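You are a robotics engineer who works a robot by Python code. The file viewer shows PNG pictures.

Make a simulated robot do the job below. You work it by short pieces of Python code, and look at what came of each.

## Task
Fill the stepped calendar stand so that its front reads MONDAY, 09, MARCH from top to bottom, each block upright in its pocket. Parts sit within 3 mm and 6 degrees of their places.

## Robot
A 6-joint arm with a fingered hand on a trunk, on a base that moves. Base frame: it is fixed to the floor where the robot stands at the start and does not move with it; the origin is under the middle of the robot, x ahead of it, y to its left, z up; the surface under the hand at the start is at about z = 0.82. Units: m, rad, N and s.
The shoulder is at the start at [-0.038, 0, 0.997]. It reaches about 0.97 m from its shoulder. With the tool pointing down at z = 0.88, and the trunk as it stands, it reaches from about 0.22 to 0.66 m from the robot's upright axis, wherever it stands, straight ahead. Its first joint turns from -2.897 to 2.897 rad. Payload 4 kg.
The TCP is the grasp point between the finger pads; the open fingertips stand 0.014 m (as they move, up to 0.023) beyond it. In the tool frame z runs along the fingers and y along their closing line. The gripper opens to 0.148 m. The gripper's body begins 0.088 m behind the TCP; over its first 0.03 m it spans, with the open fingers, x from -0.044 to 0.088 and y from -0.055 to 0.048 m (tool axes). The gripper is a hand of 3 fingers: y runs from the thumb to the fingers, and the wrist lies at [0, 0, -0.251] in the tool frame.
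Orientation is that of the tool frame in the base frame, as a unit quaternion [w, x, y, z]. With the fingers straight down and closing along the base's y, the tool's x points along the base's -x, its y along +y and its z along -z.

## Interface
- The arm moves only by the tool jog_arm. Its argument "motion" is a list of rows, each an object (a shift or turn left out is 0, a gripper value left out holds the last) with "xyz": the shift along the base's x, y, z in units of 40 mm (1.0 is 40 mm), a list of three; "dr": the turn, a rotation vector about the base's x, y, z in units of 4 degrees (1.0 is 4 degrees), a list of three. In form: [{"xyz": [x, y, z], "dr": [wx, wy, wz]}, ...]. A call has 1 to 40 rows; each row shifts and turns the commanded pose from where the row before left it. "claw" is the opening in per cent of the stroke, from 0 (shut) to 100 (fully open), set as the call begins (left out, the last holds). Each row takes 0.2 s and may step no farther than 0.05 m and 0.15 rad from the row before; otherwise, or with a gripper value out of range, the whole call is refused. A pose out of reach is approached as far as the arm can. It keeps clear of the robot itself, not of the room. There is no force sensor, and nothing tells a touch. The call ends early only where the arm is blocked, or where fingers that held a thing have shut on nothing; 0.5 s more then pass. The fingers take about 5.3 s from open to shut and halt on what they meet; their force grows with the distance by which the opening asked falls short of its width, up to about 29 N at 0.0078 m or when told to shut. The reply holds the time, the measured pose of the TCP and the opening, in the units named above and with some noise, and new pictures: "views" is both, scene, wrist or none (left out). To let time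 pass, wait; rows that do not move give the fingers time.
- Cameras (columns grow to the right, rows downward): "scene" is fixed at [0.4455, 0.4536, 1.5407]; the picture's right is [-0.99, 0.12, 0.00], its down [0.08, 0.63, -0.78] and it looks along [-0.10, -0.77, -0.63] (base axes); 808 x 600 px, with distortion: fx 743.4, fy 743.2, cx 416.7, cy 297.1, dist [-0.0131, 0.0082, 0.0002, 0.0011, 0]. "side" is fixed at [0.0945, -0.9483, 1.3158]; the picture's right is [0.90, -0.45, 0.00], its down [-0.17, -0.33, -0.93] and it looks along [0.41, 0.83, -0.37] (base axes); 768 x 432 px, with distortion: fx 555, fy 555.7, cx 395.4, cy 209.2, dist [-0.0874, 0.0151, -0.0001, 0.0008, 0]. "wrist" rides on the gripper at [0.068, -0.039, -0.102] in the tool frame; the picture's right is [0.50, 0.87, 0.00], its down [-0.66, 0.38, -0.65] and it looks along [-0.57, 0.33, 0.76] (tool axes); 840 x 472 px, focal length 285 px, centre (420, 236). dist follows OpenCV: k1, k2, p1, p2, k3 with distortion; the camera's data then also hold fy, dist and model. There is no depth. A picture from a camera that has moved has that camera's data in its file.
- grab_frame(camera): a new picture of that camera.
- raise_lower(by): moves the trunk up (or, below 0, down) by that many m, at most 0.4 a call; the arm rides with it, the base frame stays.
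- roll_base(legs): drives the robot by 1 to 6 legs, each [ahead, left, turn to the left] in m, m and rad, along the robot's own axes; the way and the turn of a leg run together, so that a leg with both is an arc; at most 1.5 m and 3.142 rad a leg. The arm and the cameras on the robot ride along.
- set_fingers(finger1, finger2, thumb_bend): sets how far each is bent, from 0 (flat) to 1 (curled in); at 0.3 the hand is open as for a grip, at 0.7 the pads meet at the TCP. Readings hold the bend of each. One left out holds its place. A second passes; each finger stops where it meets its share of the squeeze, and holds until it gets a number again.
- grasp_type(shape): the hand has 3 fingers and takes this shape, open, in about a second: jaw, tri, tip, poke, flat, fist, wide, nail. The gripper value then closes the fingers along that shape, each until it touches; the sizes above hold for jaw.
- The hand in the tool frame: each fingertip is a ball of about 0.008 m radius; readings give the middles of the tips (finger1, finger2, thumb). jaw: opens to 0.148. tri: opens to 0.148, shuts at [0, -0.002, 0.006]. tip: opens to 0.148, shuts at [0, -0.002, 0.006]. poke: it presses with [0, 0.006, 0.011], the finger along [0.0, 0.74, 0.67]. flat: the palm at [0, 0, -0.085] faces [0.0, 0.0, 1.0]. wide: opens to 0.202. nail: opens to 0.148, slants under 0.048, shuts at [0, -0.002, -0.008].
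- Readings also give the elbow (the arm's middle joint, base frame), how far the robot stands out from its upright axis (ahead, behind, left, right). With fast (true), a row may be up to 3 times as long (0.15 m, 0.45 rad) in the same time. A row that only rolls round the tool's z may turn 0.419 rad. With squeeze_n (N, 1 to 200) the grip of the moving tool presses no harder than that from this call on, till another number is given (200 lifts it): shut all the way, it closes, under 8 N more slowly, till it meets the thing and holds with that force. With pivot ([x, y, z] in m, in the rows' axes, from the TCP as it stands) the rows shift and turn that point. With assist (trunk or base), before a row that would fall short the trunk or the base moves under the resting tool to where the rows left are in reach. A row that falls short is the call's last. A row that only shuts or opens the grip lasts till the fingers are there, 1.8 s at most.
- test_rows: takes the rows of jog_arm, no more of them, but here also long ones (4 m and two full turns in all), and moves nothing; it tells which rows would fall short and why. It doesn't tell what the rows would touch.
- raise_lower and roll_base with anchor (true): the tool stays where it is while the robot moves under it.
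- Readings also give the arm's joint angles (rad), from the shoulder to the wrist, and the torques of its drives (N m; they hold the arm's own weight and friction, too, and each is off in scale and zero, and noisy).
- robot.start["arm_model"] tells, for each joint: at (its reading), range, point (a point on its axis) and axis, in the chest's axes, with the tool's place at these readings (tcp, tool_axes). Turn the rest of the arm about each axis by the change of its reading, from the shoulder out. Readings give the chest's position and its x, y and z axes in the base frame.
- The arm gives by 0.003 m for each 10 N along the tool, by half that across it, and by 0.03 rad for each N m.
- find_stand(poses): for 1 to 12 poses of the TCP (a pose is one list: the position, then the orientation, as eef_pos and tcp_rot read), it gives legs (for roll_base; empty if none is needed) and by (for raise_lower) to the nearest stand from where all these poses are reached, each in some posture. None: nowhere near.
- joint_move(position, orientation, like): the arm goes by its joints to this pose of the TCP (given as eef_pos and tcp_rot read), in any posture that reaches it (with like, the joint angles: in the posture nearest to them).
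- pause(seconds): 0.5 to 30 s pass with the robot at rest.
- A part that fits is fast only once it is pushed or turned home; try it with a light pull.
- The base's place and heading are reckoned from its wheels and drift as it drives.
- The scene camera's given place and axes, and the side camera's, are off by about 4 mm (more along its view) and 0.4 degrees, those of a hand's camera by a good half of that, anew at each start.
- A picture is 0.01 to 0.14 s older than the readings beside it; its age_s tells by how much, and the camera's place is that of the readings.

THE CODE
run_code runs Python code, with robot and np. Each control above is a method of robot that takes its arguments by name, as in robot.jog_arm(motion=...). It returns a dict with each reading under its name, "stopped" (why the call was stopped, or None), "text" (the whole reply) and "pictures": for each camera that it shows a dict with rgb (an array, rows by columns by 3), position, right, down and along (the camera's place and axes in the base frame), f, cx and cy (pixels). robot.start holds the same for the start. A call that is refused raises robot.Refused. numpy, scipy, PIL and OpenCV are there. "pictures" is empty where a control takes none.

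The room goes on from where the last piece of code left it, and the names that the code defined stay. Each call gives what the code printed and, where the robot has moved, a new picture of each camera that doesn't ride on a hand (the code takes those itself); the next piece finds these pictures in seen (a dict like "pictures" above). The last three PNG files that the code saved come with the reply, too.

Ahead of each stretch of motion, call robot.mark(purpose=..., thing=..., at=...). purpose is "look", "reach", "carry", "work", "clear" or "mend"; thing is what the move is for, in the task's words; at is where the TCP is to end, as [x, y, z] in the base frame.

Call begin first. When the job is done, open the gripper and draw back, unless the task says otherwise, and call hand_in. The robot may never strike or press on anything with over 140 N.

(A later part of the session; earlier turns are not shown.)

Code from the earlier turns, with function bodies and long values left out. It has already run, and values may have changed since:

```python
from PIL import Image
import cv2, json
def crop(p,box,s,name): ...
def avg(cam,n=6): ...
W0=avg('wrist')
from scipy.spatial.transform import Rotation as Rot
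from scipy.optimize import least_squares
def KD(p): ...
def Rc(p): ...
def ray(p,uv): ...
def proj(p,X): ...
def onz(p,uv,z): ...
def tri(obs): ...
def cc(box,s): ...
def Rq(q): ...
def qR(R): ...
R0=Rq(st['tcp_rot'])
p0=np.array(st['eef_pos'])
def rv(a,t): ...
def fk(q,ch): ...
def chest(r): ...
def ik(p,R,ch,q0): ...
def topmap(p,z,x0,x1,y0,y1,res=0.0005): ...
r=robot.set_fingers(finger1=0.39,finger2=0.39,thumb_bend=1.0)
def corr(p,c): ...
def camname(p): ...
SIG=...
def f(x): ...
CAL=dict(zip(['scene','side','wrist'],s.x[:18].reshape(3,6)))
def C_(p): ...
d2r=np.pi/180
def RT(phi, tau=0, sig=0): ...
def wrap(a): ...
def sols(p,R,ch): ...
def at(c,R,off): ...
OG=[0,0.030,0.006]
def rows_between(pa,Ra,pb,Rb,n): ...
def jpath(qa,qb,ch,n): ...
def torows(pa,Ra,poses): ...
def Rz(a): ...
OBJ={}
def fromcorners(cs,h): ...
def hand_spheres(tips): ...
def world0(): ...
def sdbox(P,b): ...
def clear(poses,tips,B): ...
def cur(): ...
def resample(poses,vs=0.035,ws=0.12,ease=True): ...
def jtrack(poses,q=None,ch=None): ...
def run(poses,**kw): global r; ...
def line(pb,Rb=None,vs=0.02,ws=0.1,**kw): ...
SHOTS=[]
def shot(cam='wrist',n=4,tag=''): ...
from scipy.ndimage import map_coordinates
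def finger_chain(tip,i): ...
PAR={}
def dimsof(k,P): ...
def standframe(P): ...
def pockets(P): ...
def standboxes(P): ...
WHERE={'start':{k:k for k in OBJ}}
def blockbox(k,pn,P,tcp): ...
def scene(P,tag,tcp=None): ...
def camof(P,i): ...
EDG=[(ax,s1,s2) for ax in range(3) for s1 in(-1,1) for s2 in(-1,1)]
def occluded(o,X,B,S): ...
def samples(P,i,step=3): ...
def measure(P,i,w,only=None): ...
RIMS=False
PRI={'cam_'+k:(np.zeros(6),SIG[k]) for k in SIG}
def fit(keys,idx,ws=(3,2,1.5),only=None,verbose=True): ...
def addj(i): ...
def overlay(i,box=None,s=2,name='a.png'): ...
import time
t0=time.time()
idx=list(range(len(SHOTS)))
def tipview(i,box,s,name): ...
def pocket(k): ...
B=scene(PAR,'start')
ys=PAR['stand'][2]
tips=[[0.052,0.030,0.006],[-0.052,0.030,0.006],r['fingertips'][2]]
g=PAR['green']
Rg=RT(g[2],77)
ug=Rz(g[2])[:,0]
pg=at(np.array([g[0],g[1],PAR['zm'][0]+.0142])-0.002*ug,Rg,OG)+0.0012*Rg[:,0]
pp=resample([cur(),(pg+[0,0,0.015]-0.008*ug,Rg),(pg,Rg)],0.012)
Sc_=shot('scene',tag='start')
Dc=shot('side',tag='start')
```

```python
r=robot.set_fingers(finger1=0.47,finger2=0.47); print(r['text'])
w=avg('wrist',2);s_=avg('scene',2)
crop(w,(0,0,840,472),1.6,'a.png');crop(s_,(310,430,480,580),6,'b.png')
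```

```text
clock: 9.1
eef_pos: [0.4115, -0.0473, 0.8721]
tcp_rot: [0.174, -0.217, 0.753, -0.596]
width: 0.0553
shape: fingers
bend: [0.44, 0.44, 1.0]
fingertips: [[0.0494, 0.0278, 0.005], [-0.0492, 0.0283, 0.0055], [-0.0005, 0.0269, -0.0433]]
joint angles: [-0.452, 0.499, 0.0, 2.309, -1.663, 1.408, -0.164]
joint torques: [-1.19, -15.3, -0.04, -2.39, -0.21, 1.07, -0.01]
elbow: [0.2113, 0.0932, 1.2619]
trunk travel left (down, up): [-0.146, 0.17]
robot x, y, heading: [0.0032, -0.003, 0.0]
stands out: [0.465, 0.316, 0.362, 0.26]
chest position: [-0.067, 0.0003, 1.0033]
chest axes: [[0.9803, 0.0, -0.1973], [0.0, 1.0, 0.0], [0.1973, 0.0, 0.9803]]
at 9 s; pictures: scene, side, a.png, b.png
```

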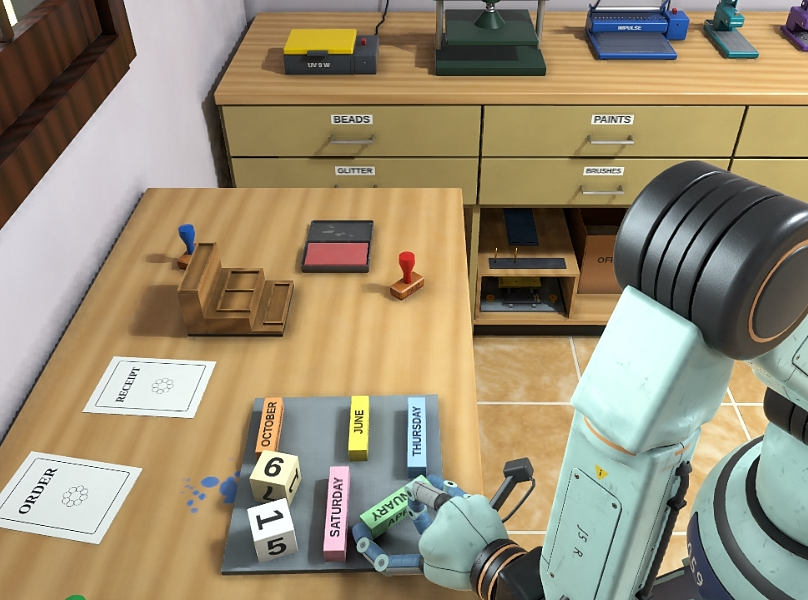

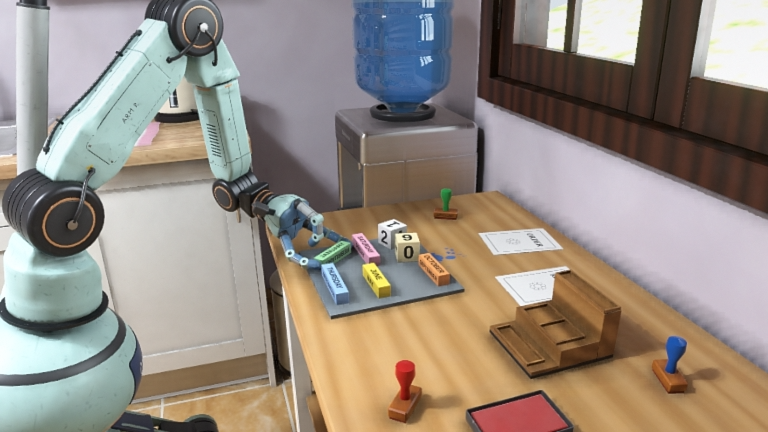

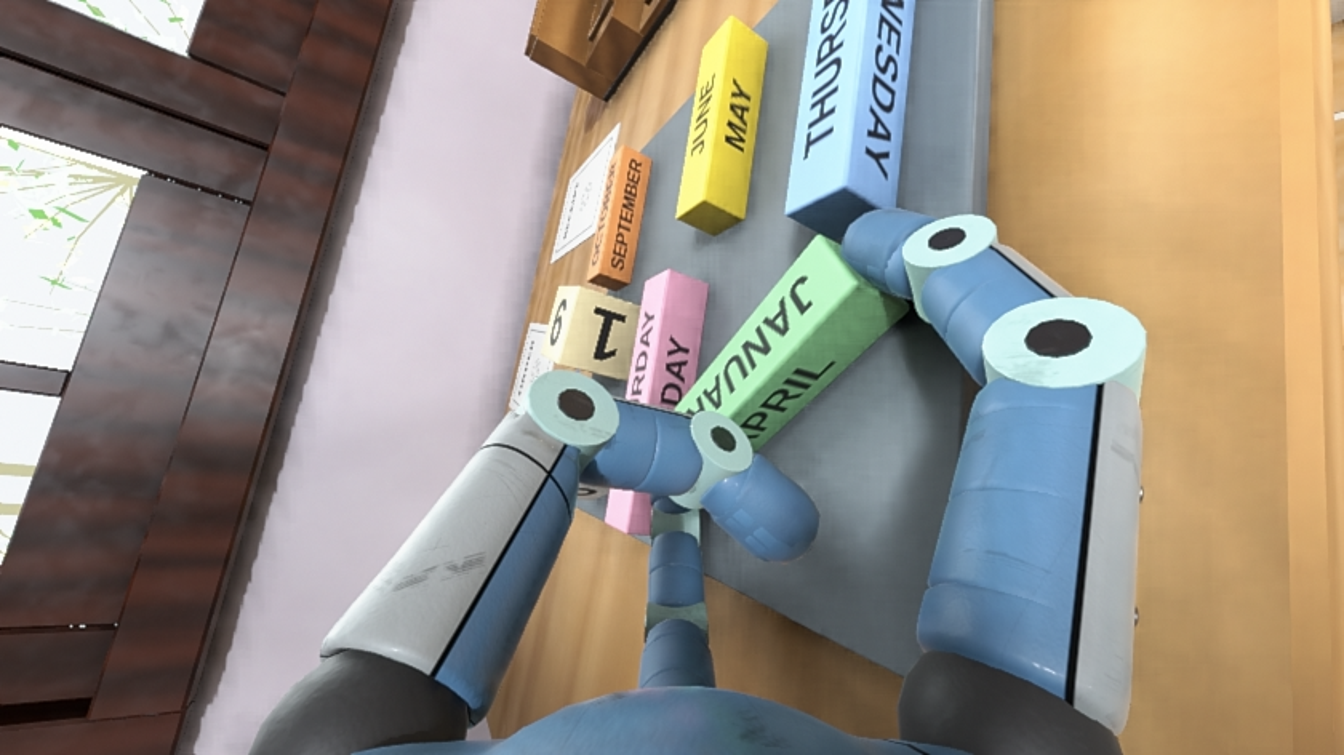

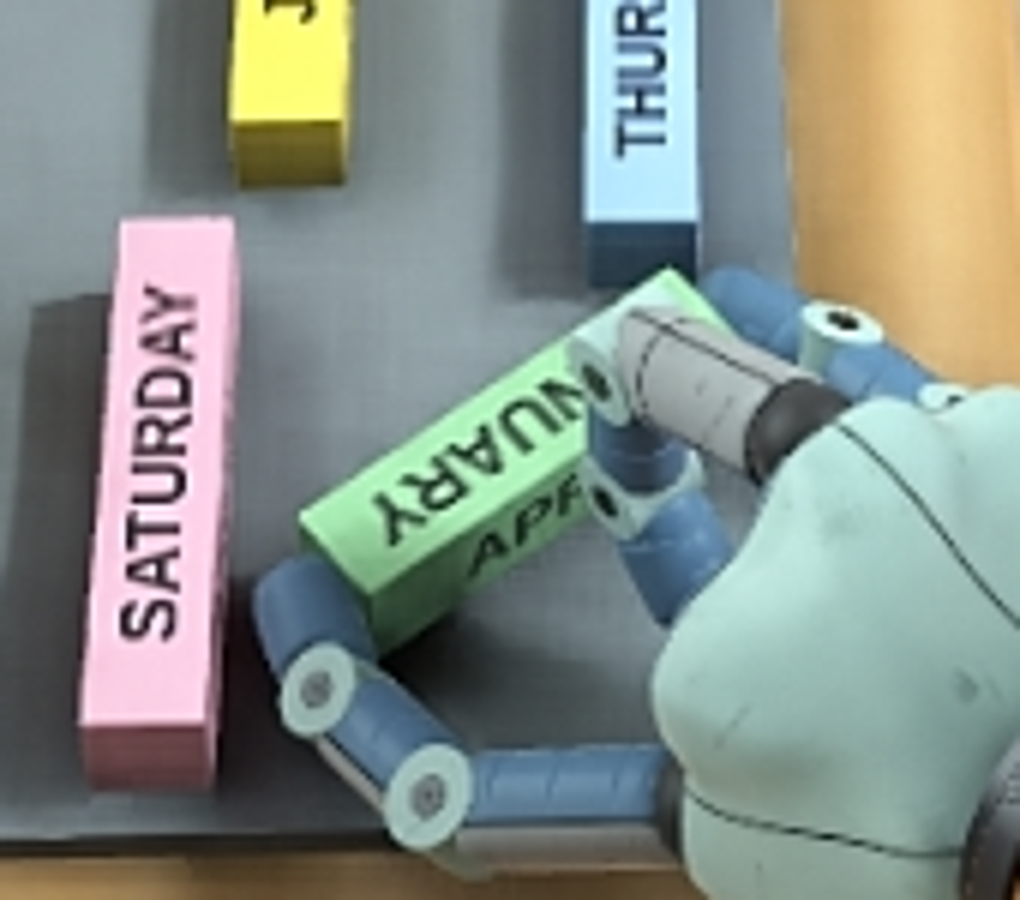

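```python
from scipy.interpolate import PchipInterpolator
def curve(keys,off,n=80):
    K=np.array(keys,float); f=PchipInterpolator(K[:,0],K[:,1:]); out=[]
    for v in f(np.linspace(K[0,0],K[-1,0],n)):
        R=RT(*v[3:]); out.append((at(v[:3],R,off),R))
    return out
OG=[0,0.028,0.005]
pa,Ra=cur(); c0=pa+Ra@OG
robot.mark(purpose='carry',thing='month block (MARCH)',at=[float(x) for x in at(pocket('green')+[0,0,.013],RT(ys,-13),OG)])
cv=curve([[0,*c0,g[2],77],[1,*(c0+[0,0,0.04]),g[2],74],[3,0.41,-0.08,0.93,-75,35],[5,0.41,-0.14,0.96,-110,-10]],OG)
pp=resample([cur()]+cv[1:],0.025,0.11); print(len(pp),jtrack(pp)[::2],clear(pp[1:],r['fingertips'],B))
run(pp)
PAR['h_green']=np.r_[Ra.T@(np.array([g[0],g[1],PAR['zm'][0]+.011+.002])-pa),Rot.from_matrix(Ra.T@Rz(g[2])).as_rotvec()]; PAR['h_green'][0]=0
WHERE['g']={**WHERE['start'],'green':'h_green'}
i0=len(SHOTS); w=shot(tag='g');s_=shot('scene',tag='g');d_=shot('side',tag='g')
overlay(i0,None,1.6,'a.png');crop(s_,(310,280,510,460),5,'b.png')
```

```text
19 [[ -26.   27.  132.  -95.   81.  -11.    0.]
 [ -25.   15.  132.  -89.   73.  -24.    0.]
 [ -20.    8.  128.  -78.   63.  -38.    0.]
 [ -14.    5.  122.  -64.   57.  -53.    0.]
 [  -7.    3.  116.  -48.   54.  -68.    0.]
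 [   1.    3.  111.  -31.   54.  -82.    0.]
 [   9.    4.  106.  -16.   57.  -92.    0.]
 [  17.    6.  103.   -3.   60.  -99.    0.]
 [  24.    7.  101.    9.   62. -104.    0.]
 [  29.    8.  101.   17.   64. -107.    0.]] {'green': (22.8, 0, 35), 'pink': (27.1, 0, 35), 'blue': (29.2, 0, 17)}
stopped None pos [ 0.3999 -0.1672  0.9615] err mm [-0.4 -0.5  1.4] deg [-0.16  0.37  0.27] q [  29.    8.  101.   17.   64. -107.] tips [[0.0489, 0.0291, 0.0064], [-0.0492, 0.0283, 0.0055], [-0.0005, 0.0269, -0.0433]] [0.44, 0.44, 1.0]
at 13 s; pictures: scene, side, a.png, b.png
```

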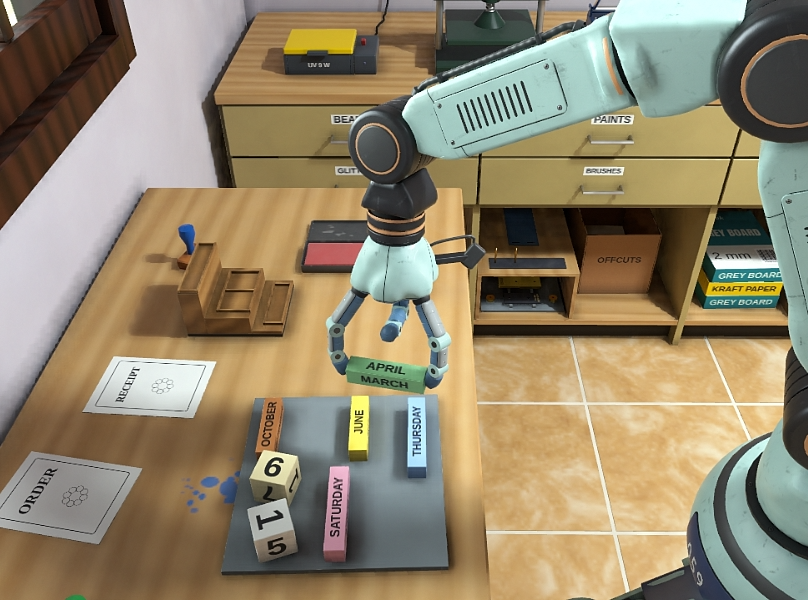

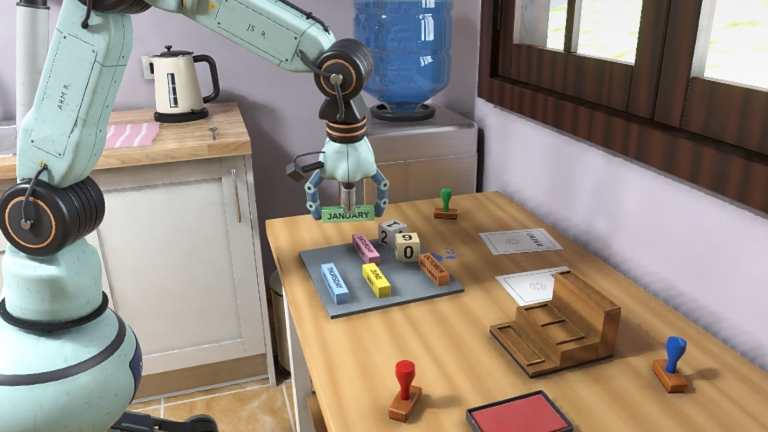

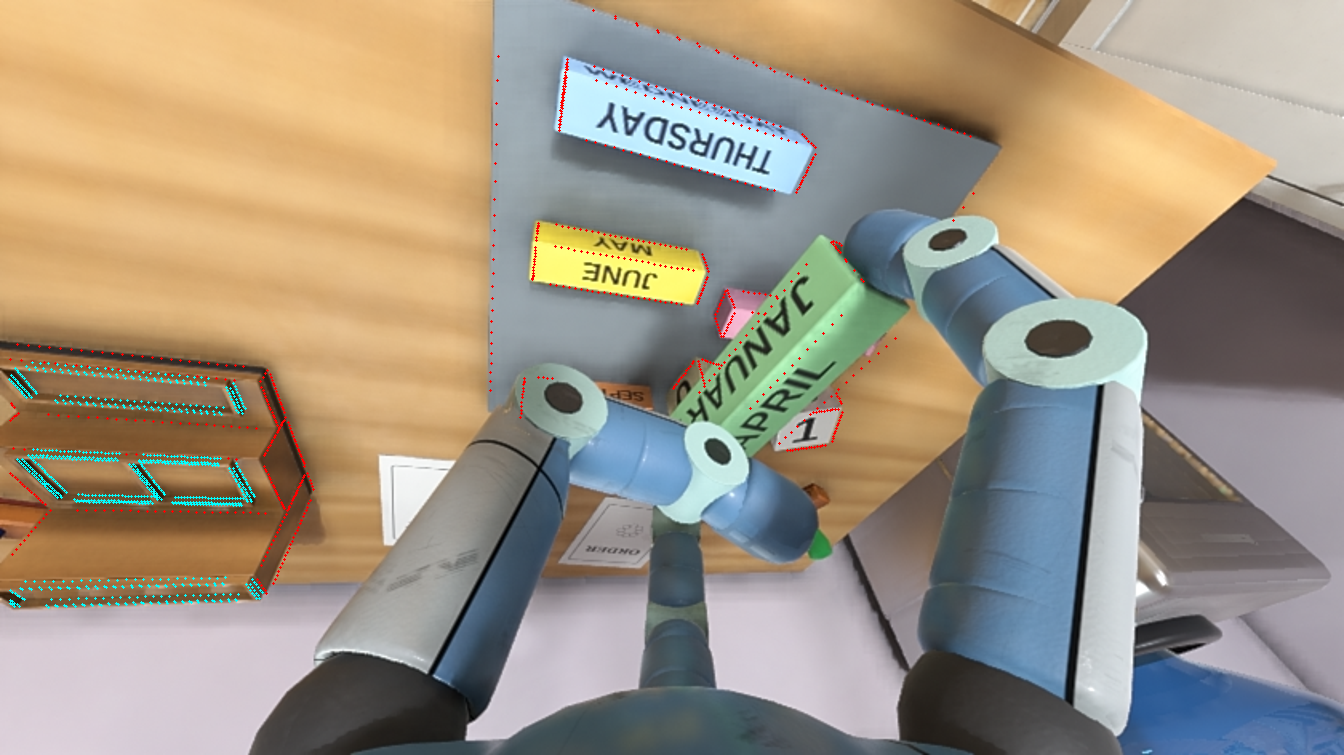

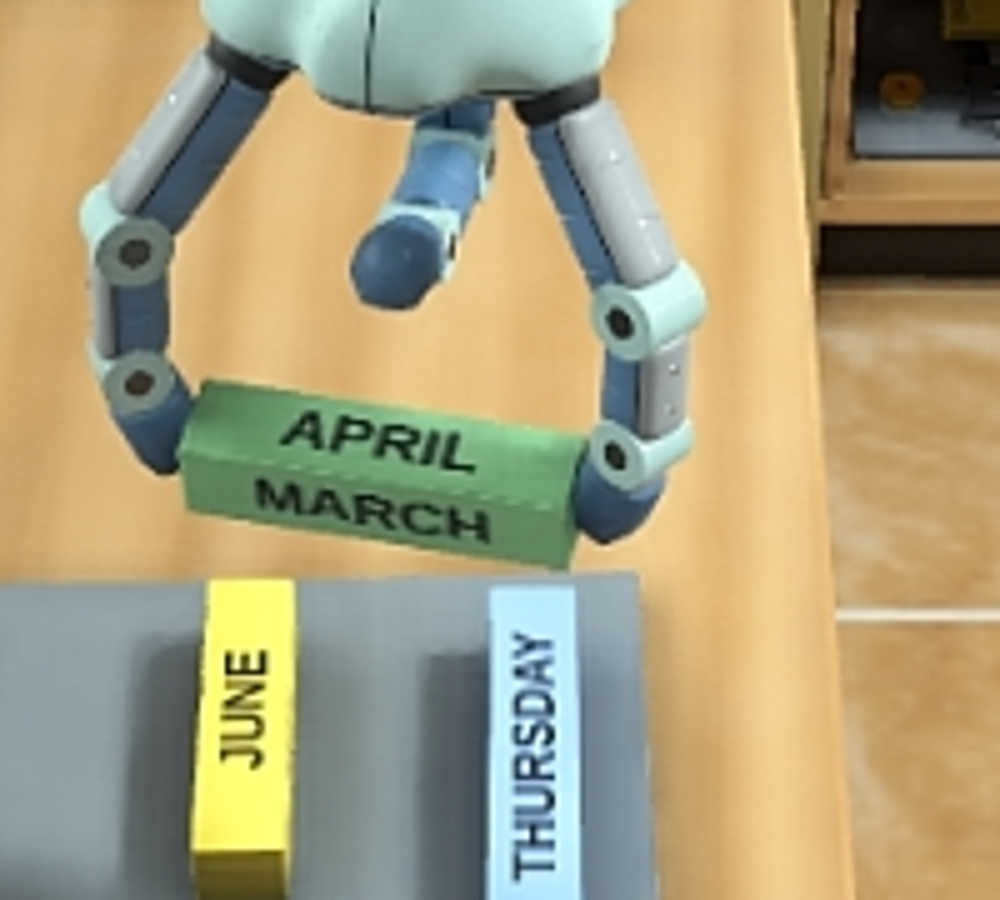

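```python
PAR['h_green'][1]-=0.002
fit(['h_green'],[i0+1,i0+2],ws=(4,3,2),only=lambda k:k=='green')
fit(['h_green'],[i0,i0+1,i0+2],ws=(5,3,2),only=lambda k:k=='green')
PRI['dims']=(np.array([.022,.088,.110,.042]),np.full(4,.0001))
idx=[0,1,3,4,5,8,i0,i0+1,i0+2]
fit(['cam_scene','cam_side','cam_wrist','dims','zm','mat','stand','sd','h_green']+list(OBJ)+[addj(i) for i in idx if camname(SHOTS[i])=='wrist'],idx)
overlay(i0,(0,0,620,400),2.4,'a.png');overlay(i0+1,(310,280,510,460),5,'b.png')
```

```text
med px [(12, 69, 0.2), (13, 32, 0.31)]
h_green [-0.      0.03    0.0075  1.4307 -1.4229  1.053 ]
med px [(11, 42, 0.72), (12, 67, 0.17), (13, 30, 0.34)]
h_green [ 0.0003  0.031   0.0068  1.4118 -1.4639  1.0475]
med px [(0, 739, 0.14), (1, 490, 0.13), (3, 430, 0.16), (4, 421, 0.16), (5, 594, 0.24), (8, 620, 0.36), (11, 489, 0.14), (12, 729, 0.16), (13, 474, 0.13)]
cam_scene [-0.0029 -0.0055  0.0002  0.0018 -0.0019  0.005 ]
cam_side [ 0.      0.0023 -0.0051 -0.0021  0.001   0.0066]
cam_wrist [-0.0009 -0.0019 -0.0002 -0.0003  0.0002  0.0034]
dims [0.0217 0.0881 0.11   0.0419]
zm [0.8268]
mat [ 0.47   -0.1133 -5.8994  0.2412  0.2505]
stand [ 0.5353 -0.433  -7.6822  0.821 ]
sd [0.1203 0.0443 0.1087 0.1376 0.0111 0.0352 0.08   0.0035 0.002  0.001 ]
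h_green [ 0.0015  0.0314  0.0067  1.3812 -1.5249  1.0435]
green [  0.4125  -0.0469 -57.9868]
pink [ 0.4769 -0.0515 -5.7133]
blue [ 0.3752 -0.1482 -7.121 ]
yellow [ 0.4444 -0.1714 -5.9208]
cream [  0.5444  -0.0986 -20.0055]
white [ 0.5468 -0.03   12.0943]
orange [ 0.5544 -0.1826 -5.7079]
j3 [ 0.0005 -0.0007 -0.0005 -0.0002  0.0001 -0.0005]
j4 [-0.0006 -0.0001  0.0002 -0.0004  0.0002 -0.0001]
j5 [-0.0004  0.0003  0.0002 -0.0005 -0.     -0.0009]
j8 [ 0.0005  0.0001 -0.0004  0.0003  0.0013  0.0013]
j11 [-0.0002  0.0005  0.0004  0.0001 -0.0001 -0.0009]
at 13 s; pictures: a.png, b.png
```

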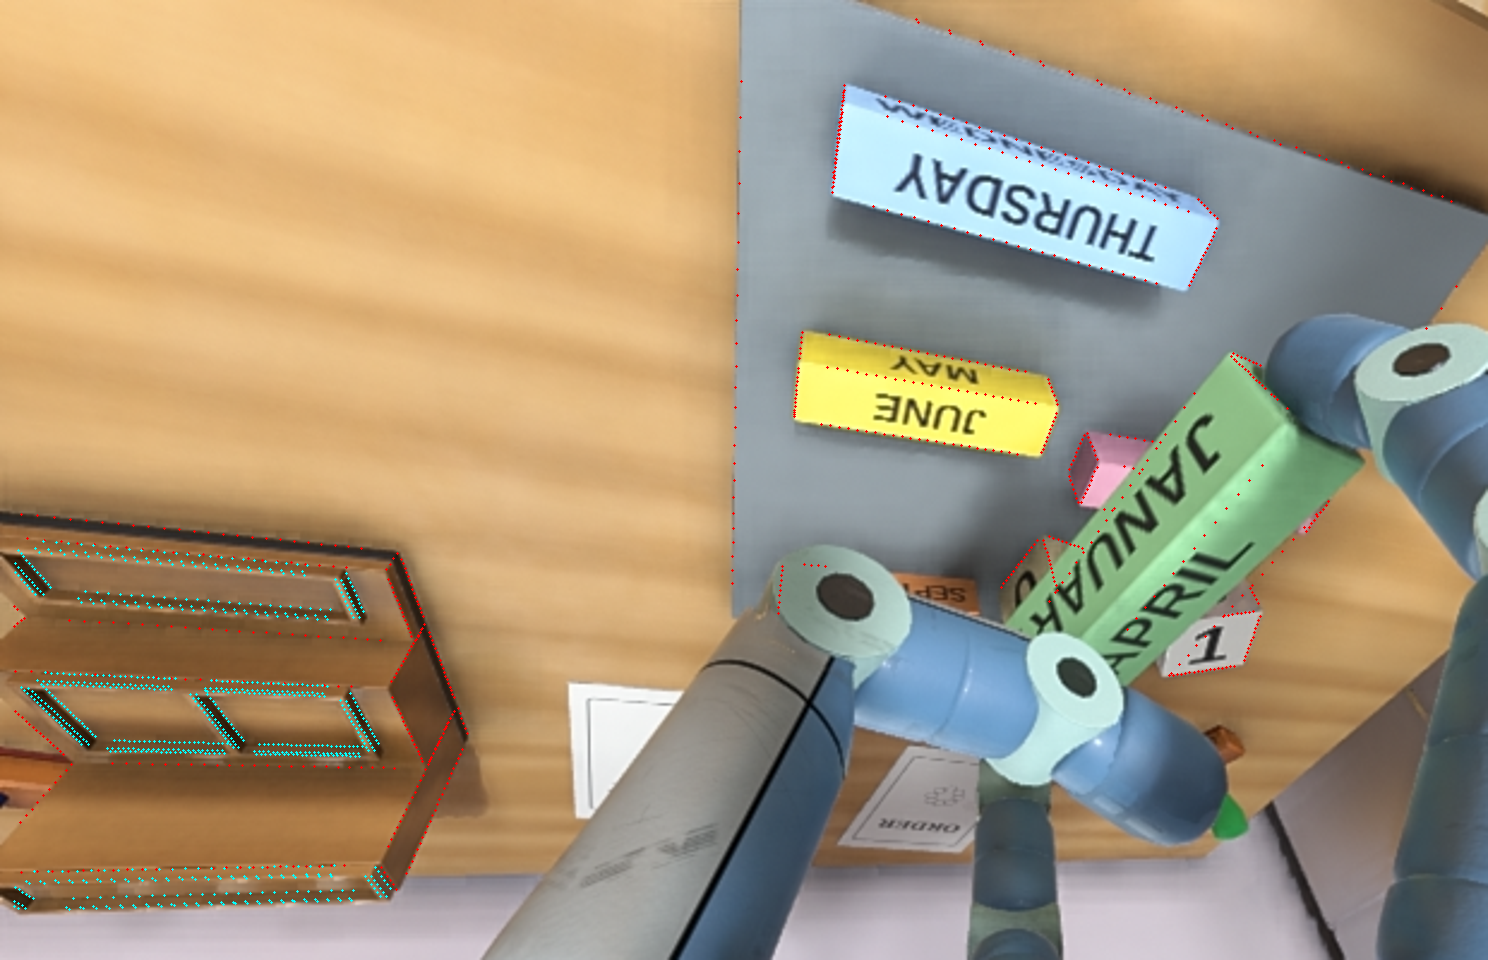

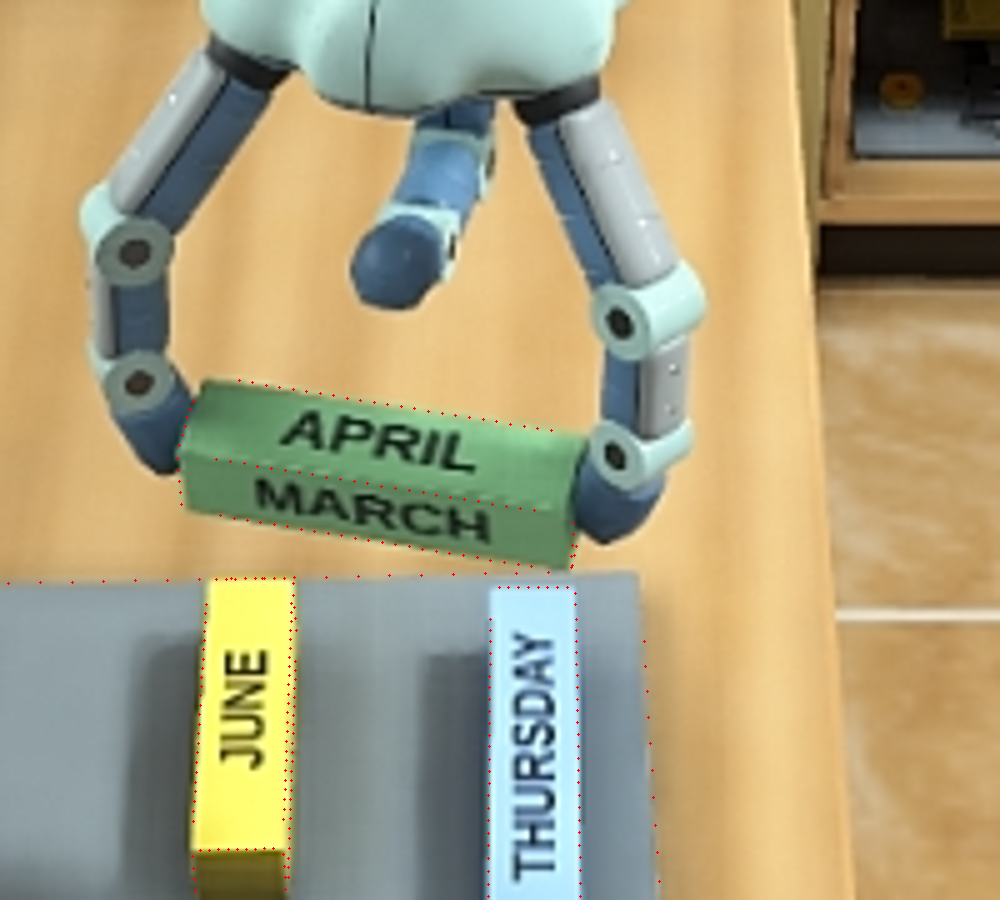

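```python
from scipy.ndimage import minimum_filter1d
def measure(P,i,w,only=None):
    im=SHOTS[i]['rgb'].astype(float); out=[]; ts=np.arange(-w-0.75,w+0.76,0.125); SM=samples(P,i); wr=camname(SHOTS[i])=='wrist'
    for s in SM:
        if only and not only(s['k']): continue
        ax,s1,s2=s['e']; bottom=(s['l'][0,2]==-1 and ax!=2)
        if s['k']=='mat' and (bottom or ax==2): continue
        if s['k'][0]=='r' and not RIMS: continue
        if s['k'] in('s1','s2','s3') and not RIMS and not (bottom or (ax==2 and s['k']!='s1') or (ax==0 and s['k']!='s3')): continue
        tv=np.array([s['n'][1],-s['n'][0]]); pr=0
        for dt in(-1,0,1):
            q=s['uv'][:,None,:]+ts[None,:,None]*s['n']+dt*tv-0.5
            pr=pr+np.stack([map_coordinates(im[...,ch],[q[...,1],q[...,0]],order=1) for ch in range(3)],-1)/3
        gv=pr[:,12:]-pr[:,:-12]; gr=np.linalg.norm(gv,axis=2); tt=ts[6:-6]
        # best straight line first (median response), then the local peak beside it
        n=len(gr); f=s['l'][:,ax]; f=(f-f[0])/(f[-1]-f[0]); a=np.arange(0,len(tt),2)
        J=np.rint(a[:,None,None]*(1-f)+a[None,:,None]*f).astype(int); V=np.minimum(gr[np.arange(n),J],200)
        sc=np.log(V+3).mean(2)-0.002*np.abs(a[:,None]-a[None,:]); b=np.unravel_index(sc.argmax(),sc.shape)
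        gr=np.where(np.abs(np.arange(len(tt))[None]-J[b][:,None])<=6,gr,0)
        j=gr.argmax(1); gm=gr.max(1); ok=(j>0)&(j<len(tt)-1)&(gm>12)&(np.abs(j-J[b])<6)
        if ok.sum()>=2: out.append(dict(k=s['k'],e=s['e'],l=s['l'][ok],n=s['n'],m=s['uv'][ok]+tt[j][ok,None]*s['n'],w=np.minimum(gm[ok]/50,1)))
    return out
def pnp(k,pn,obs):
    sg=np.array([[a,b,c] for a in(-1,1) for b in(-1,1) for c in(-1,1)]); use=[]
    for i,uv in obs:
        c,tcp=camof(PAR,i); b=blockbox(k,pn,PAR,tcp); X=b[0]+(sg*b[2])@b[1].T; d=np.linalg.norm(proj(c,X)-uv,axis=1)
        d[occluded(c['position'],X,{0:b},np.zeros((1,4)))]=1e9; use.append((c,tcp,sg[d.argmin()],uv))
    x0=PAR[pn].copy()
    def f(x):
        e=[]
        for c,tcp,l,uv in use:
            b=blockbox(k,pn,{**PAR,pn:x},tcp); e.append(proj(c,b[0]+b[1]@(l*b[2]))[0]-uv)
        return np.r_[np.concatenate(e),(x-x0)/np.r_[[.003]*3,[.03]*3]]
    s=least_squares(f,x0,x_scale='jac'); PAR[pn]=s.x; print(pn,s.x,np.round(s.fun,1))
PAR['h_green']=np.array([0,0.028,0.0075,1.4307,-1.4229,1.053])
pnp('green','h_green',[(i0,np.array(u)/2.4) for u in[(1230,353),(1291,420),(1363,460)]])
fit(['h_green'],[i0],ws=(4,2),only=lambda k:k=='green')
fit(['cam_scene','cam_side','cam_wrist','dims','zm','mat','stand','sd','h_green']+list(OBJ)+[addj(i) for i in idx if camname(SHOTS[i])=='wrist'],idx)
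print(Rot.from_rotvec(PAR['h_green'][3:]).as_matrix())
overlay(i0,(380,100,620,320),5,'a.png');overlay(i0+1,(310,280,510,460),5,'b.png');overlay(8,(340,0,680,360),3.5,'c.png')
```

```text
h_green [-0.0005  0.0299  0.0111  1.4297 -1.4222  1.0924] [-0.7 -0.9  0.1  0.9  0.5 -0.  -0.2  0.6  1.2 -0.   0.   1.3]
med px [(11, 57, 0.14)]
h_green [-0.0001  0.0297  0.0101  1.3768 -1.3731  1.1501]
med px [(0, 746, 0.14), (1, 487, 0.13), (3, 436, 0.14), (4, 417, 0.18), (5, 598, 0.21), (8, 619, 0.35), (11, 521, 0.15), (12, 730, 0.2), (13, 482, 0.13)]
cam_scene [-0.0031 -0.0051  0.0003  0.0019 -0.0017  0.0051]
cam_side [ 0.0003  0.003  -0.0046 -0.0016  0.0007  0.0063]
cam_wrist [-0.0008 -0.0016 -0.0002 -0.0001  0.0003  0.0034]
dims [0.0217 0.0881 0.1101 0.0419]
zm [0.8266]
mat [ 0.4701 -0.1131 -5.9485  0.2411  0.2506]
stand [ 0.5355 -0.4329 -7.6747  0.8208]
sd [0.1203 0.0442 0.1085 0.1374 0.0112 0.0352 0.08   0.0035 0.002  0.001 ]
h_green [ 0.0008  0.0293  0.0089  1.3711 -1.3669  1.1029]
green [  0.4125  -0.0468 -58.0173]
pink [ 0.477  -0.0513 -5.7348]
blue [ 0.3752 -0.148  -7.1353]
yellow [ 0.4444 -0.1713 -5.9183]
cream [  0.5444  -0.0984 -20.0334]
white [ 0.5468 -0.0299 12.0825]
orange [ 0.5544 -0.1824 -5.7012]
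j3 [ 0.0005 -0.0008 -0.0006 -0.0002  0.0003 -0.0005]
j4 [-0.0005 -0.0001  0.0001 -0.0004  0.0002 -0.    ]
j5 [-0.0004  0.0003  0.0002 -0.0005  0.     -0.0008]
j8 [ 0.0005  0.0001 -0.0004  0.0004  0.0013  0.0013]
j11 [-0.0003  0.0005  0.0001 -0.0001 -0.0001 -0.0009]
[[-0.001  -1.      0.0051]
 [-0.2163 -0.0048 -0.9763]
 [ 0.9763 -0.002  -0.2163]]
at 13 s; pictures: a.png, b.png, c.png
```

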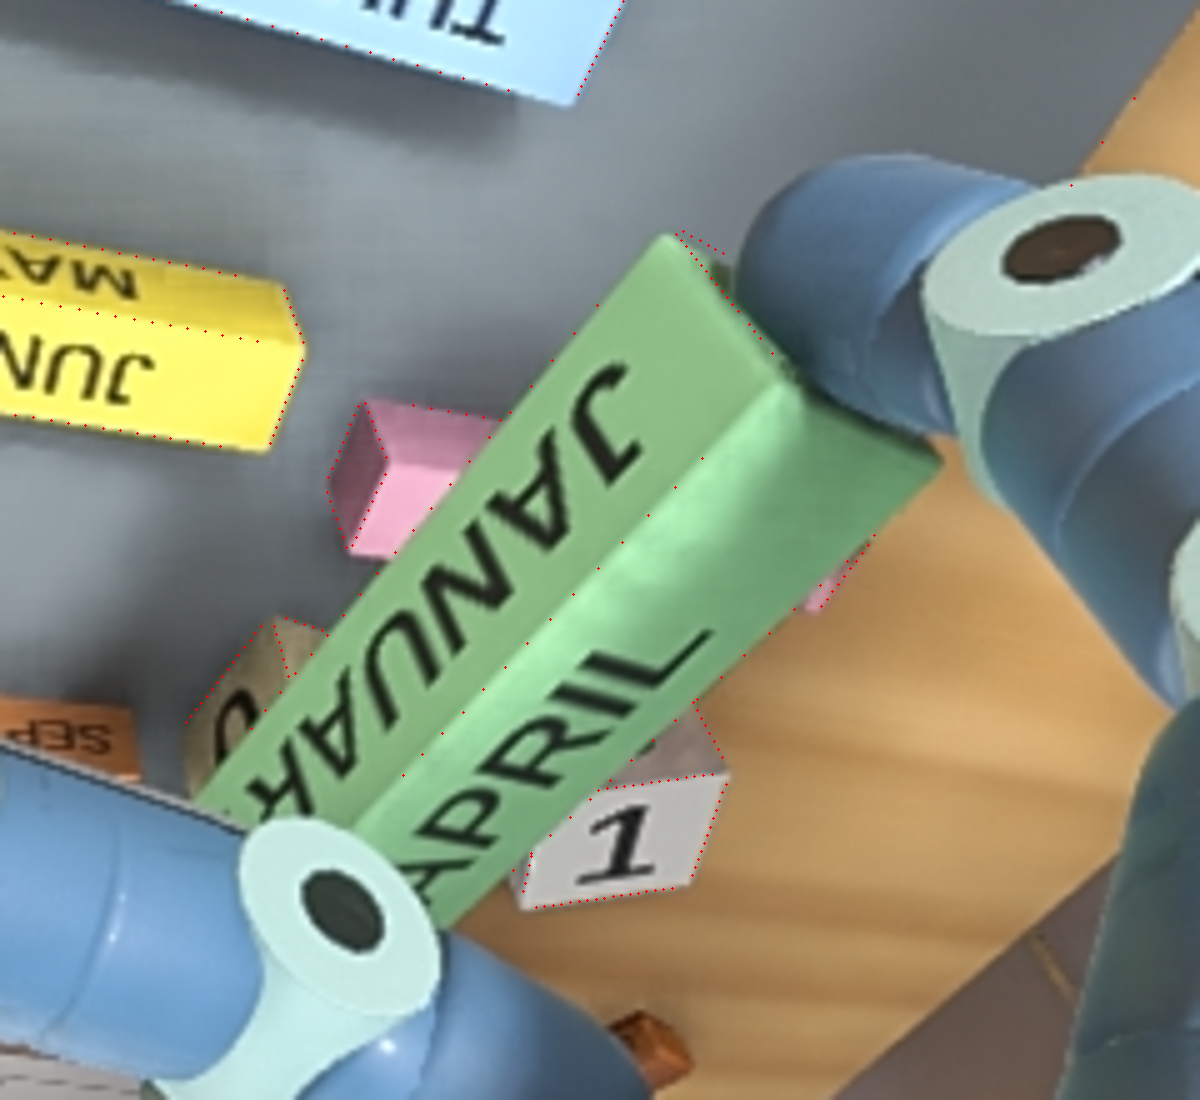

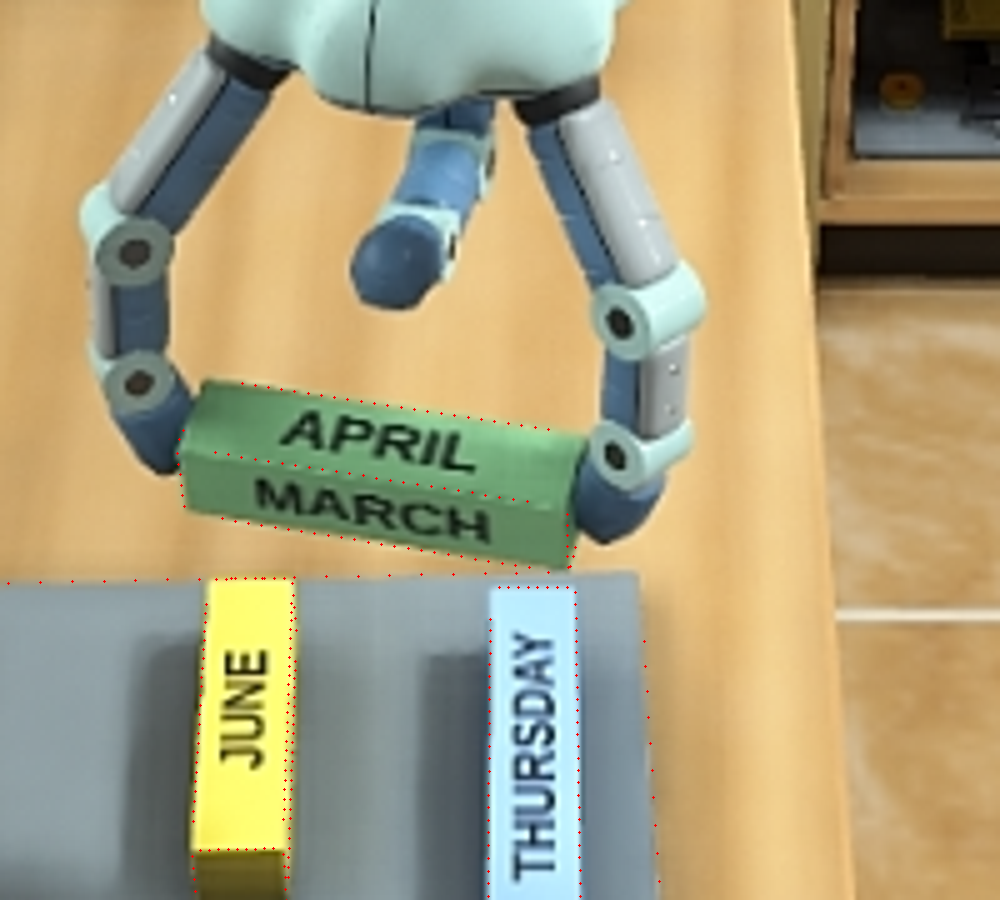

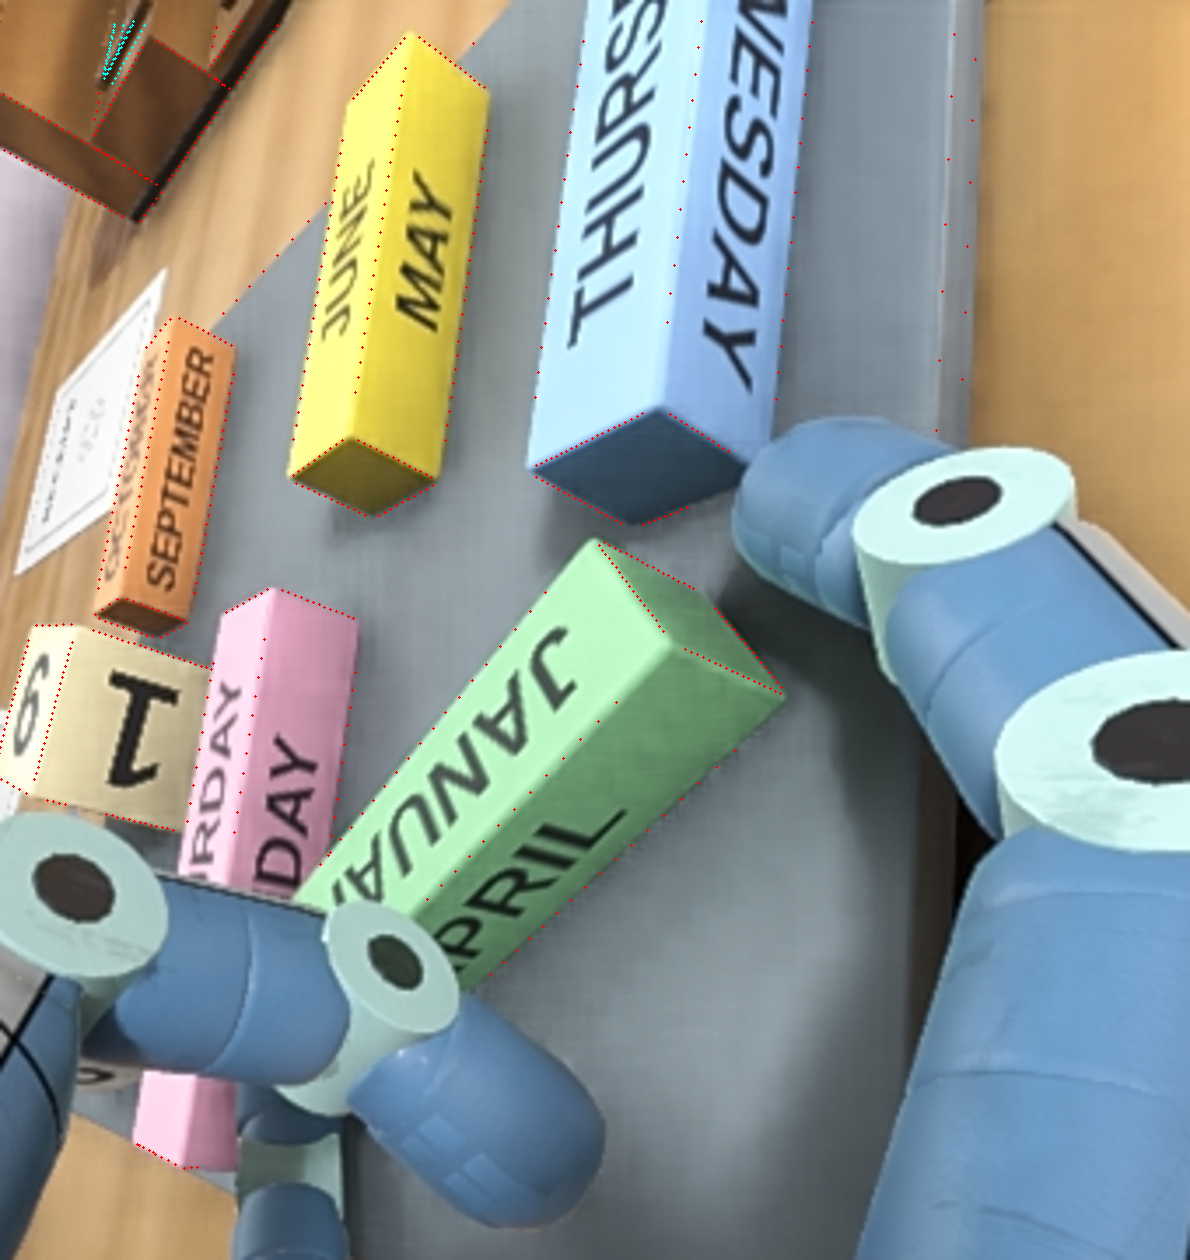

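```python
CT=(R0.T@(W0['position']-p0),R0.T@Rc(W0))
def vcam(p,R):
    c=dict(W0); c['position']=p+R@CT[0]; c['right'],c['down'],c['along']=(R@CT[1]).T; return corr(c,PAR['cam_wrist'])
def facevis(k,ax,sg,p,R,tag,tips):
    B=scene(PAR,tag,(p,R)); b=B[k]; c=vcam(p,R); l=np.zeros((25,3)); l[:,ax]=sg; u,v=np.meshgrid(*[np.linspace(-.7,.7,5)]*2); l[:,(ax+1)%3]=u.ravel(); l[:,(ax+2)%3]=v.ravel()
    X=b[0]+(l*b[2])@b[1].T; S=hand_spheres(tips)[:-1]; S=np.c_[p+S[:,:3]@R.T,S[:,3]]; uv=proj(c,X)
    ok=~occluded(c['position'],X,B,S)&(uv>0).all(1)&(uv<[840,472]).all(1)&((X-c['position'])@c['along']>0)
    return round(ok.mean(),2),round(cv2.contourArea(cv2.convexHull(uv.astype(np.float32)))),uv.mean(0).round()
pa,Ra=cur(); c0=pa+Ra@OG
for ph_,y_ in[(-260,-0.23),(-275,-0.24),(-290,-0.25),(-305,-0.27),(-320,-0.29)]:
    R=RT(ph_,0); print(ph_,facevis('blue',0,1,at([0.42,y_,0.95],R,OG),R,'g',r['fingertips']))
```

```text
-260 (np.float64(1.0), 931, array([338., 112.]))
-275 (np.float64(1.0), 974, array([326., 137.]))
-290 (np.float64(1.0), 916, array([323., 165.]))
-305 (np.float64(1.0), 803, array([317., 194.]))
-320 (np.float64(1.0), 648, array([323., 225.]))
at 13 s; pictures: none, as the robot has not moved
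```

```python
cv=curve([[0,*c0,-110,-10],[1,0.42,-0.27,0.95,-305,-3]],OG)
pp=resample([cur()]+cv[1:],0.03,0.145); print(len(pp),jtrack(pp)[::4],clear(pp,r['fingertips'],B))
run(pp)
i1=len(SHOTS); w=shot(tag='g');s_=shot('scene',tag='g');d_=shot('side',tag='g')
overlay(i1,None,1.6,'a.png');crop(w,(240,110,440,260),6,'b.png')
```

```text
25 [[  29.    7.  102.   17.   63. -103.    0.]
 [  30.    4.  107.   16.   56.  -72.    0.]
 [  29.    2.  109.   12.   53.  -36.    0.]
 [  27.    4.  107.    6.   53.    2.    0.]
 [  26.    7.  102.    2.   57.   38.    0.]
 [  27.   12.   94.    1.   62.   70.    0.]
 [  29.   17.   87.    3.   66.   96.    0.]] {}
stopped None pos [ 0.4348 -0.2473  0.9535] err mm [-1.4 -0.4 -0. ] deg [ 0.1   0.34 -0.28] q [29. 17. 87.  3. 66. 96.] tips [[0.0489, 0.0291, 0.0064], [-0.0492, 0.0283, 0.0055], [-0.0005, 0.0269, -0.0433]] [0.44, 0.44, 1.0]
at 19 s; pictures: scene, side, a.png, b.png
```

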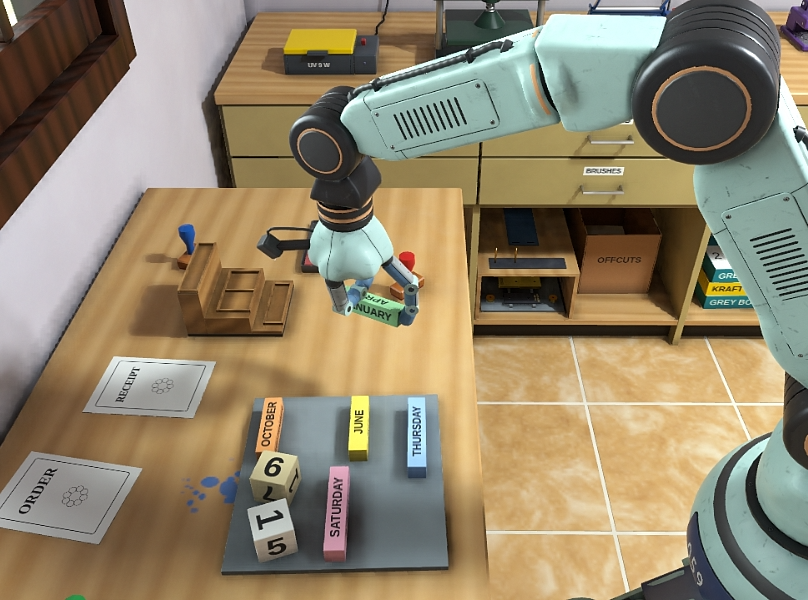

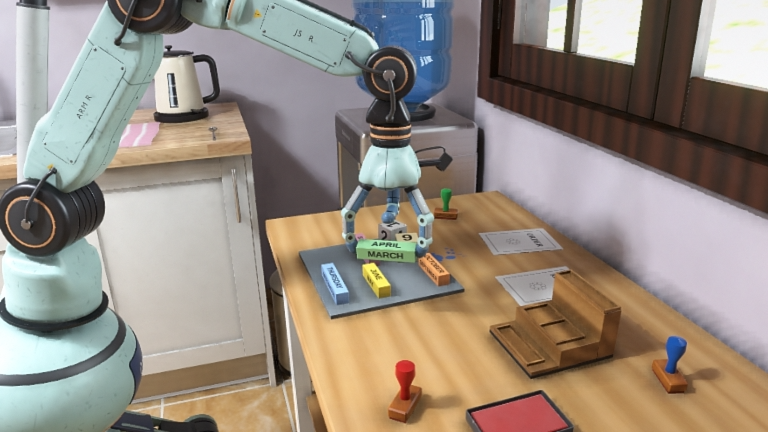

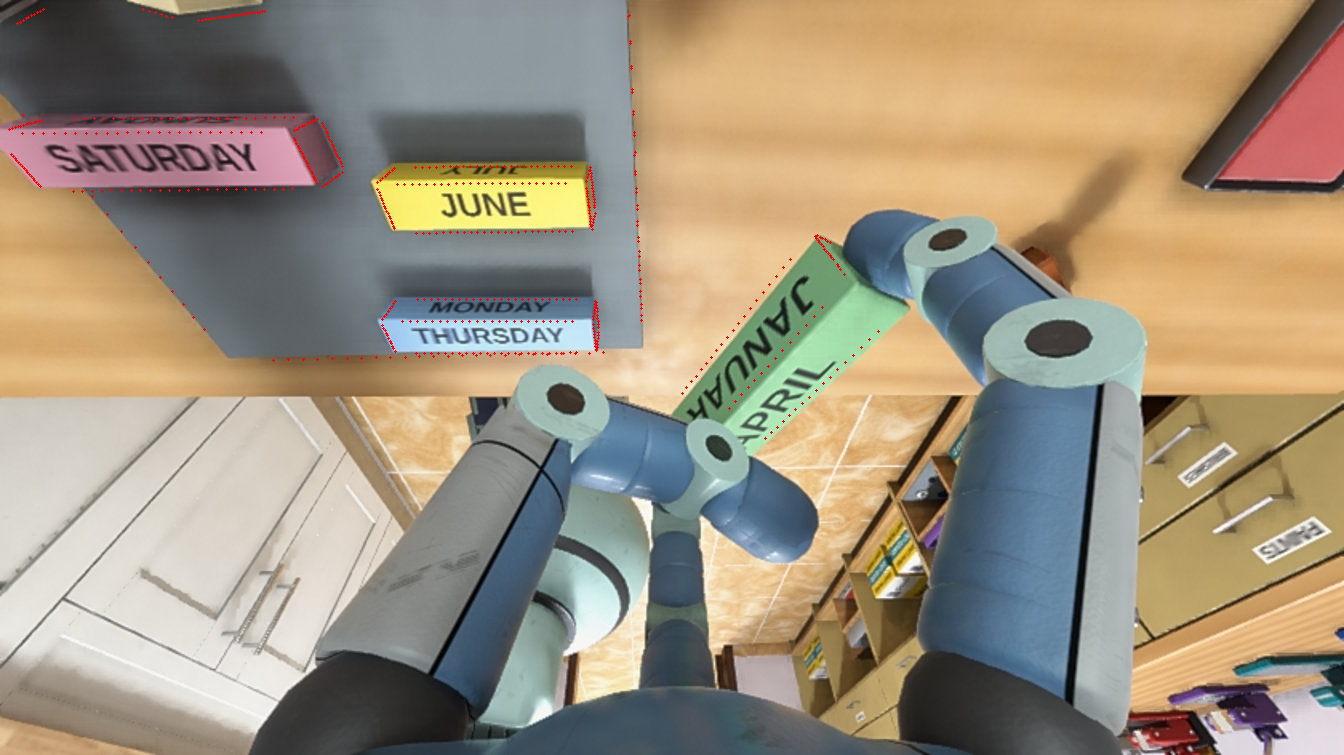

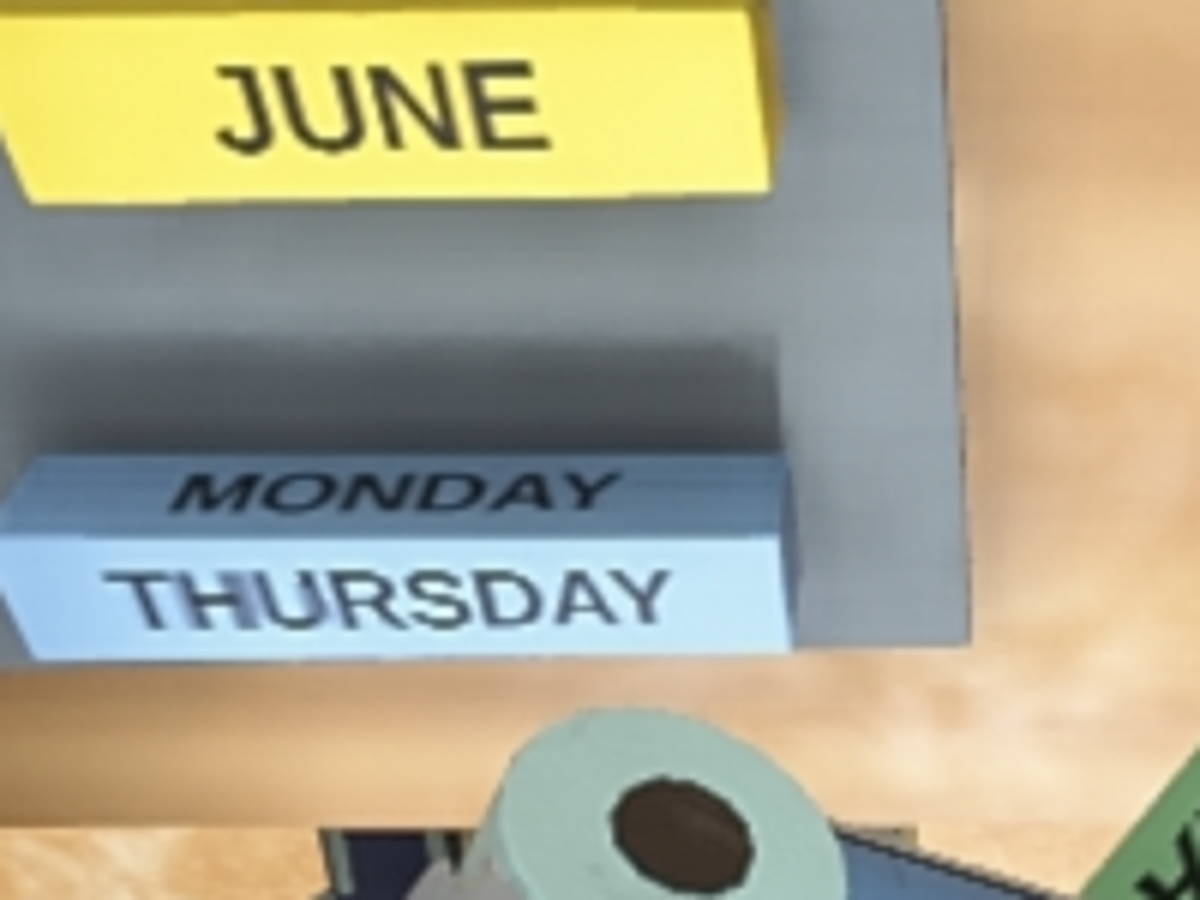

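```python
for i,p in enumerate(SHOTS):
    if camname(p)=='wrist':
        t=p['tcp']; print(i,t[1].T@(p['position']-t[0]),Rot.from_matrix(CT[1].T@t[1].T@Rc(p)).as_rotvec())
for k in range(4):
    p=robot.grab_frame(camera='wrist')['pictures']['wrist']; print(p['position'],p['along'],p['age_s'])
```

```text
2 [ 0.0688 -0.0394 -0.1021] [0. 0. 0.]
3 [ 0.0688 -0.0394 -0.1021] [ 0.  0. -0.]
4 [ 0.0672 -0.0389 -0.0996] [-0.0002  0.001  -0.    ]
5 [ 0.0698 -0.0383 -0.0997] [-0.0026 -0.0006 -0.0012]
8 [ 0.0696 -0.0385 -0.1014] [ 0.0006  0.0016 -0.0012]
11 [ 0.0675 -0.0409 -0.0996] [-0.0024 -0.0011 -0.0004]
14 [ 0.0687 -0.0396 -0.1007] [0.0017 0.0013 0.0006]
[ 0.5173 -0.2506  1.0515] [-0.6764  0.029  -0.736 ] 0.024
[ 0.5173 -0.2506  1.0515] [-0.6764  0.029  -0.736 ] 0.024
[ 0.5173 -0.2506  1.0515] [-0.6764  0.029  -0.736 ] 0.024
[ 0.5173 -0.2506  1.0515] [-0.6764  0.029  -0.736 ] 0.024
at 19 s; pictures: none, as the robot has not moved
```

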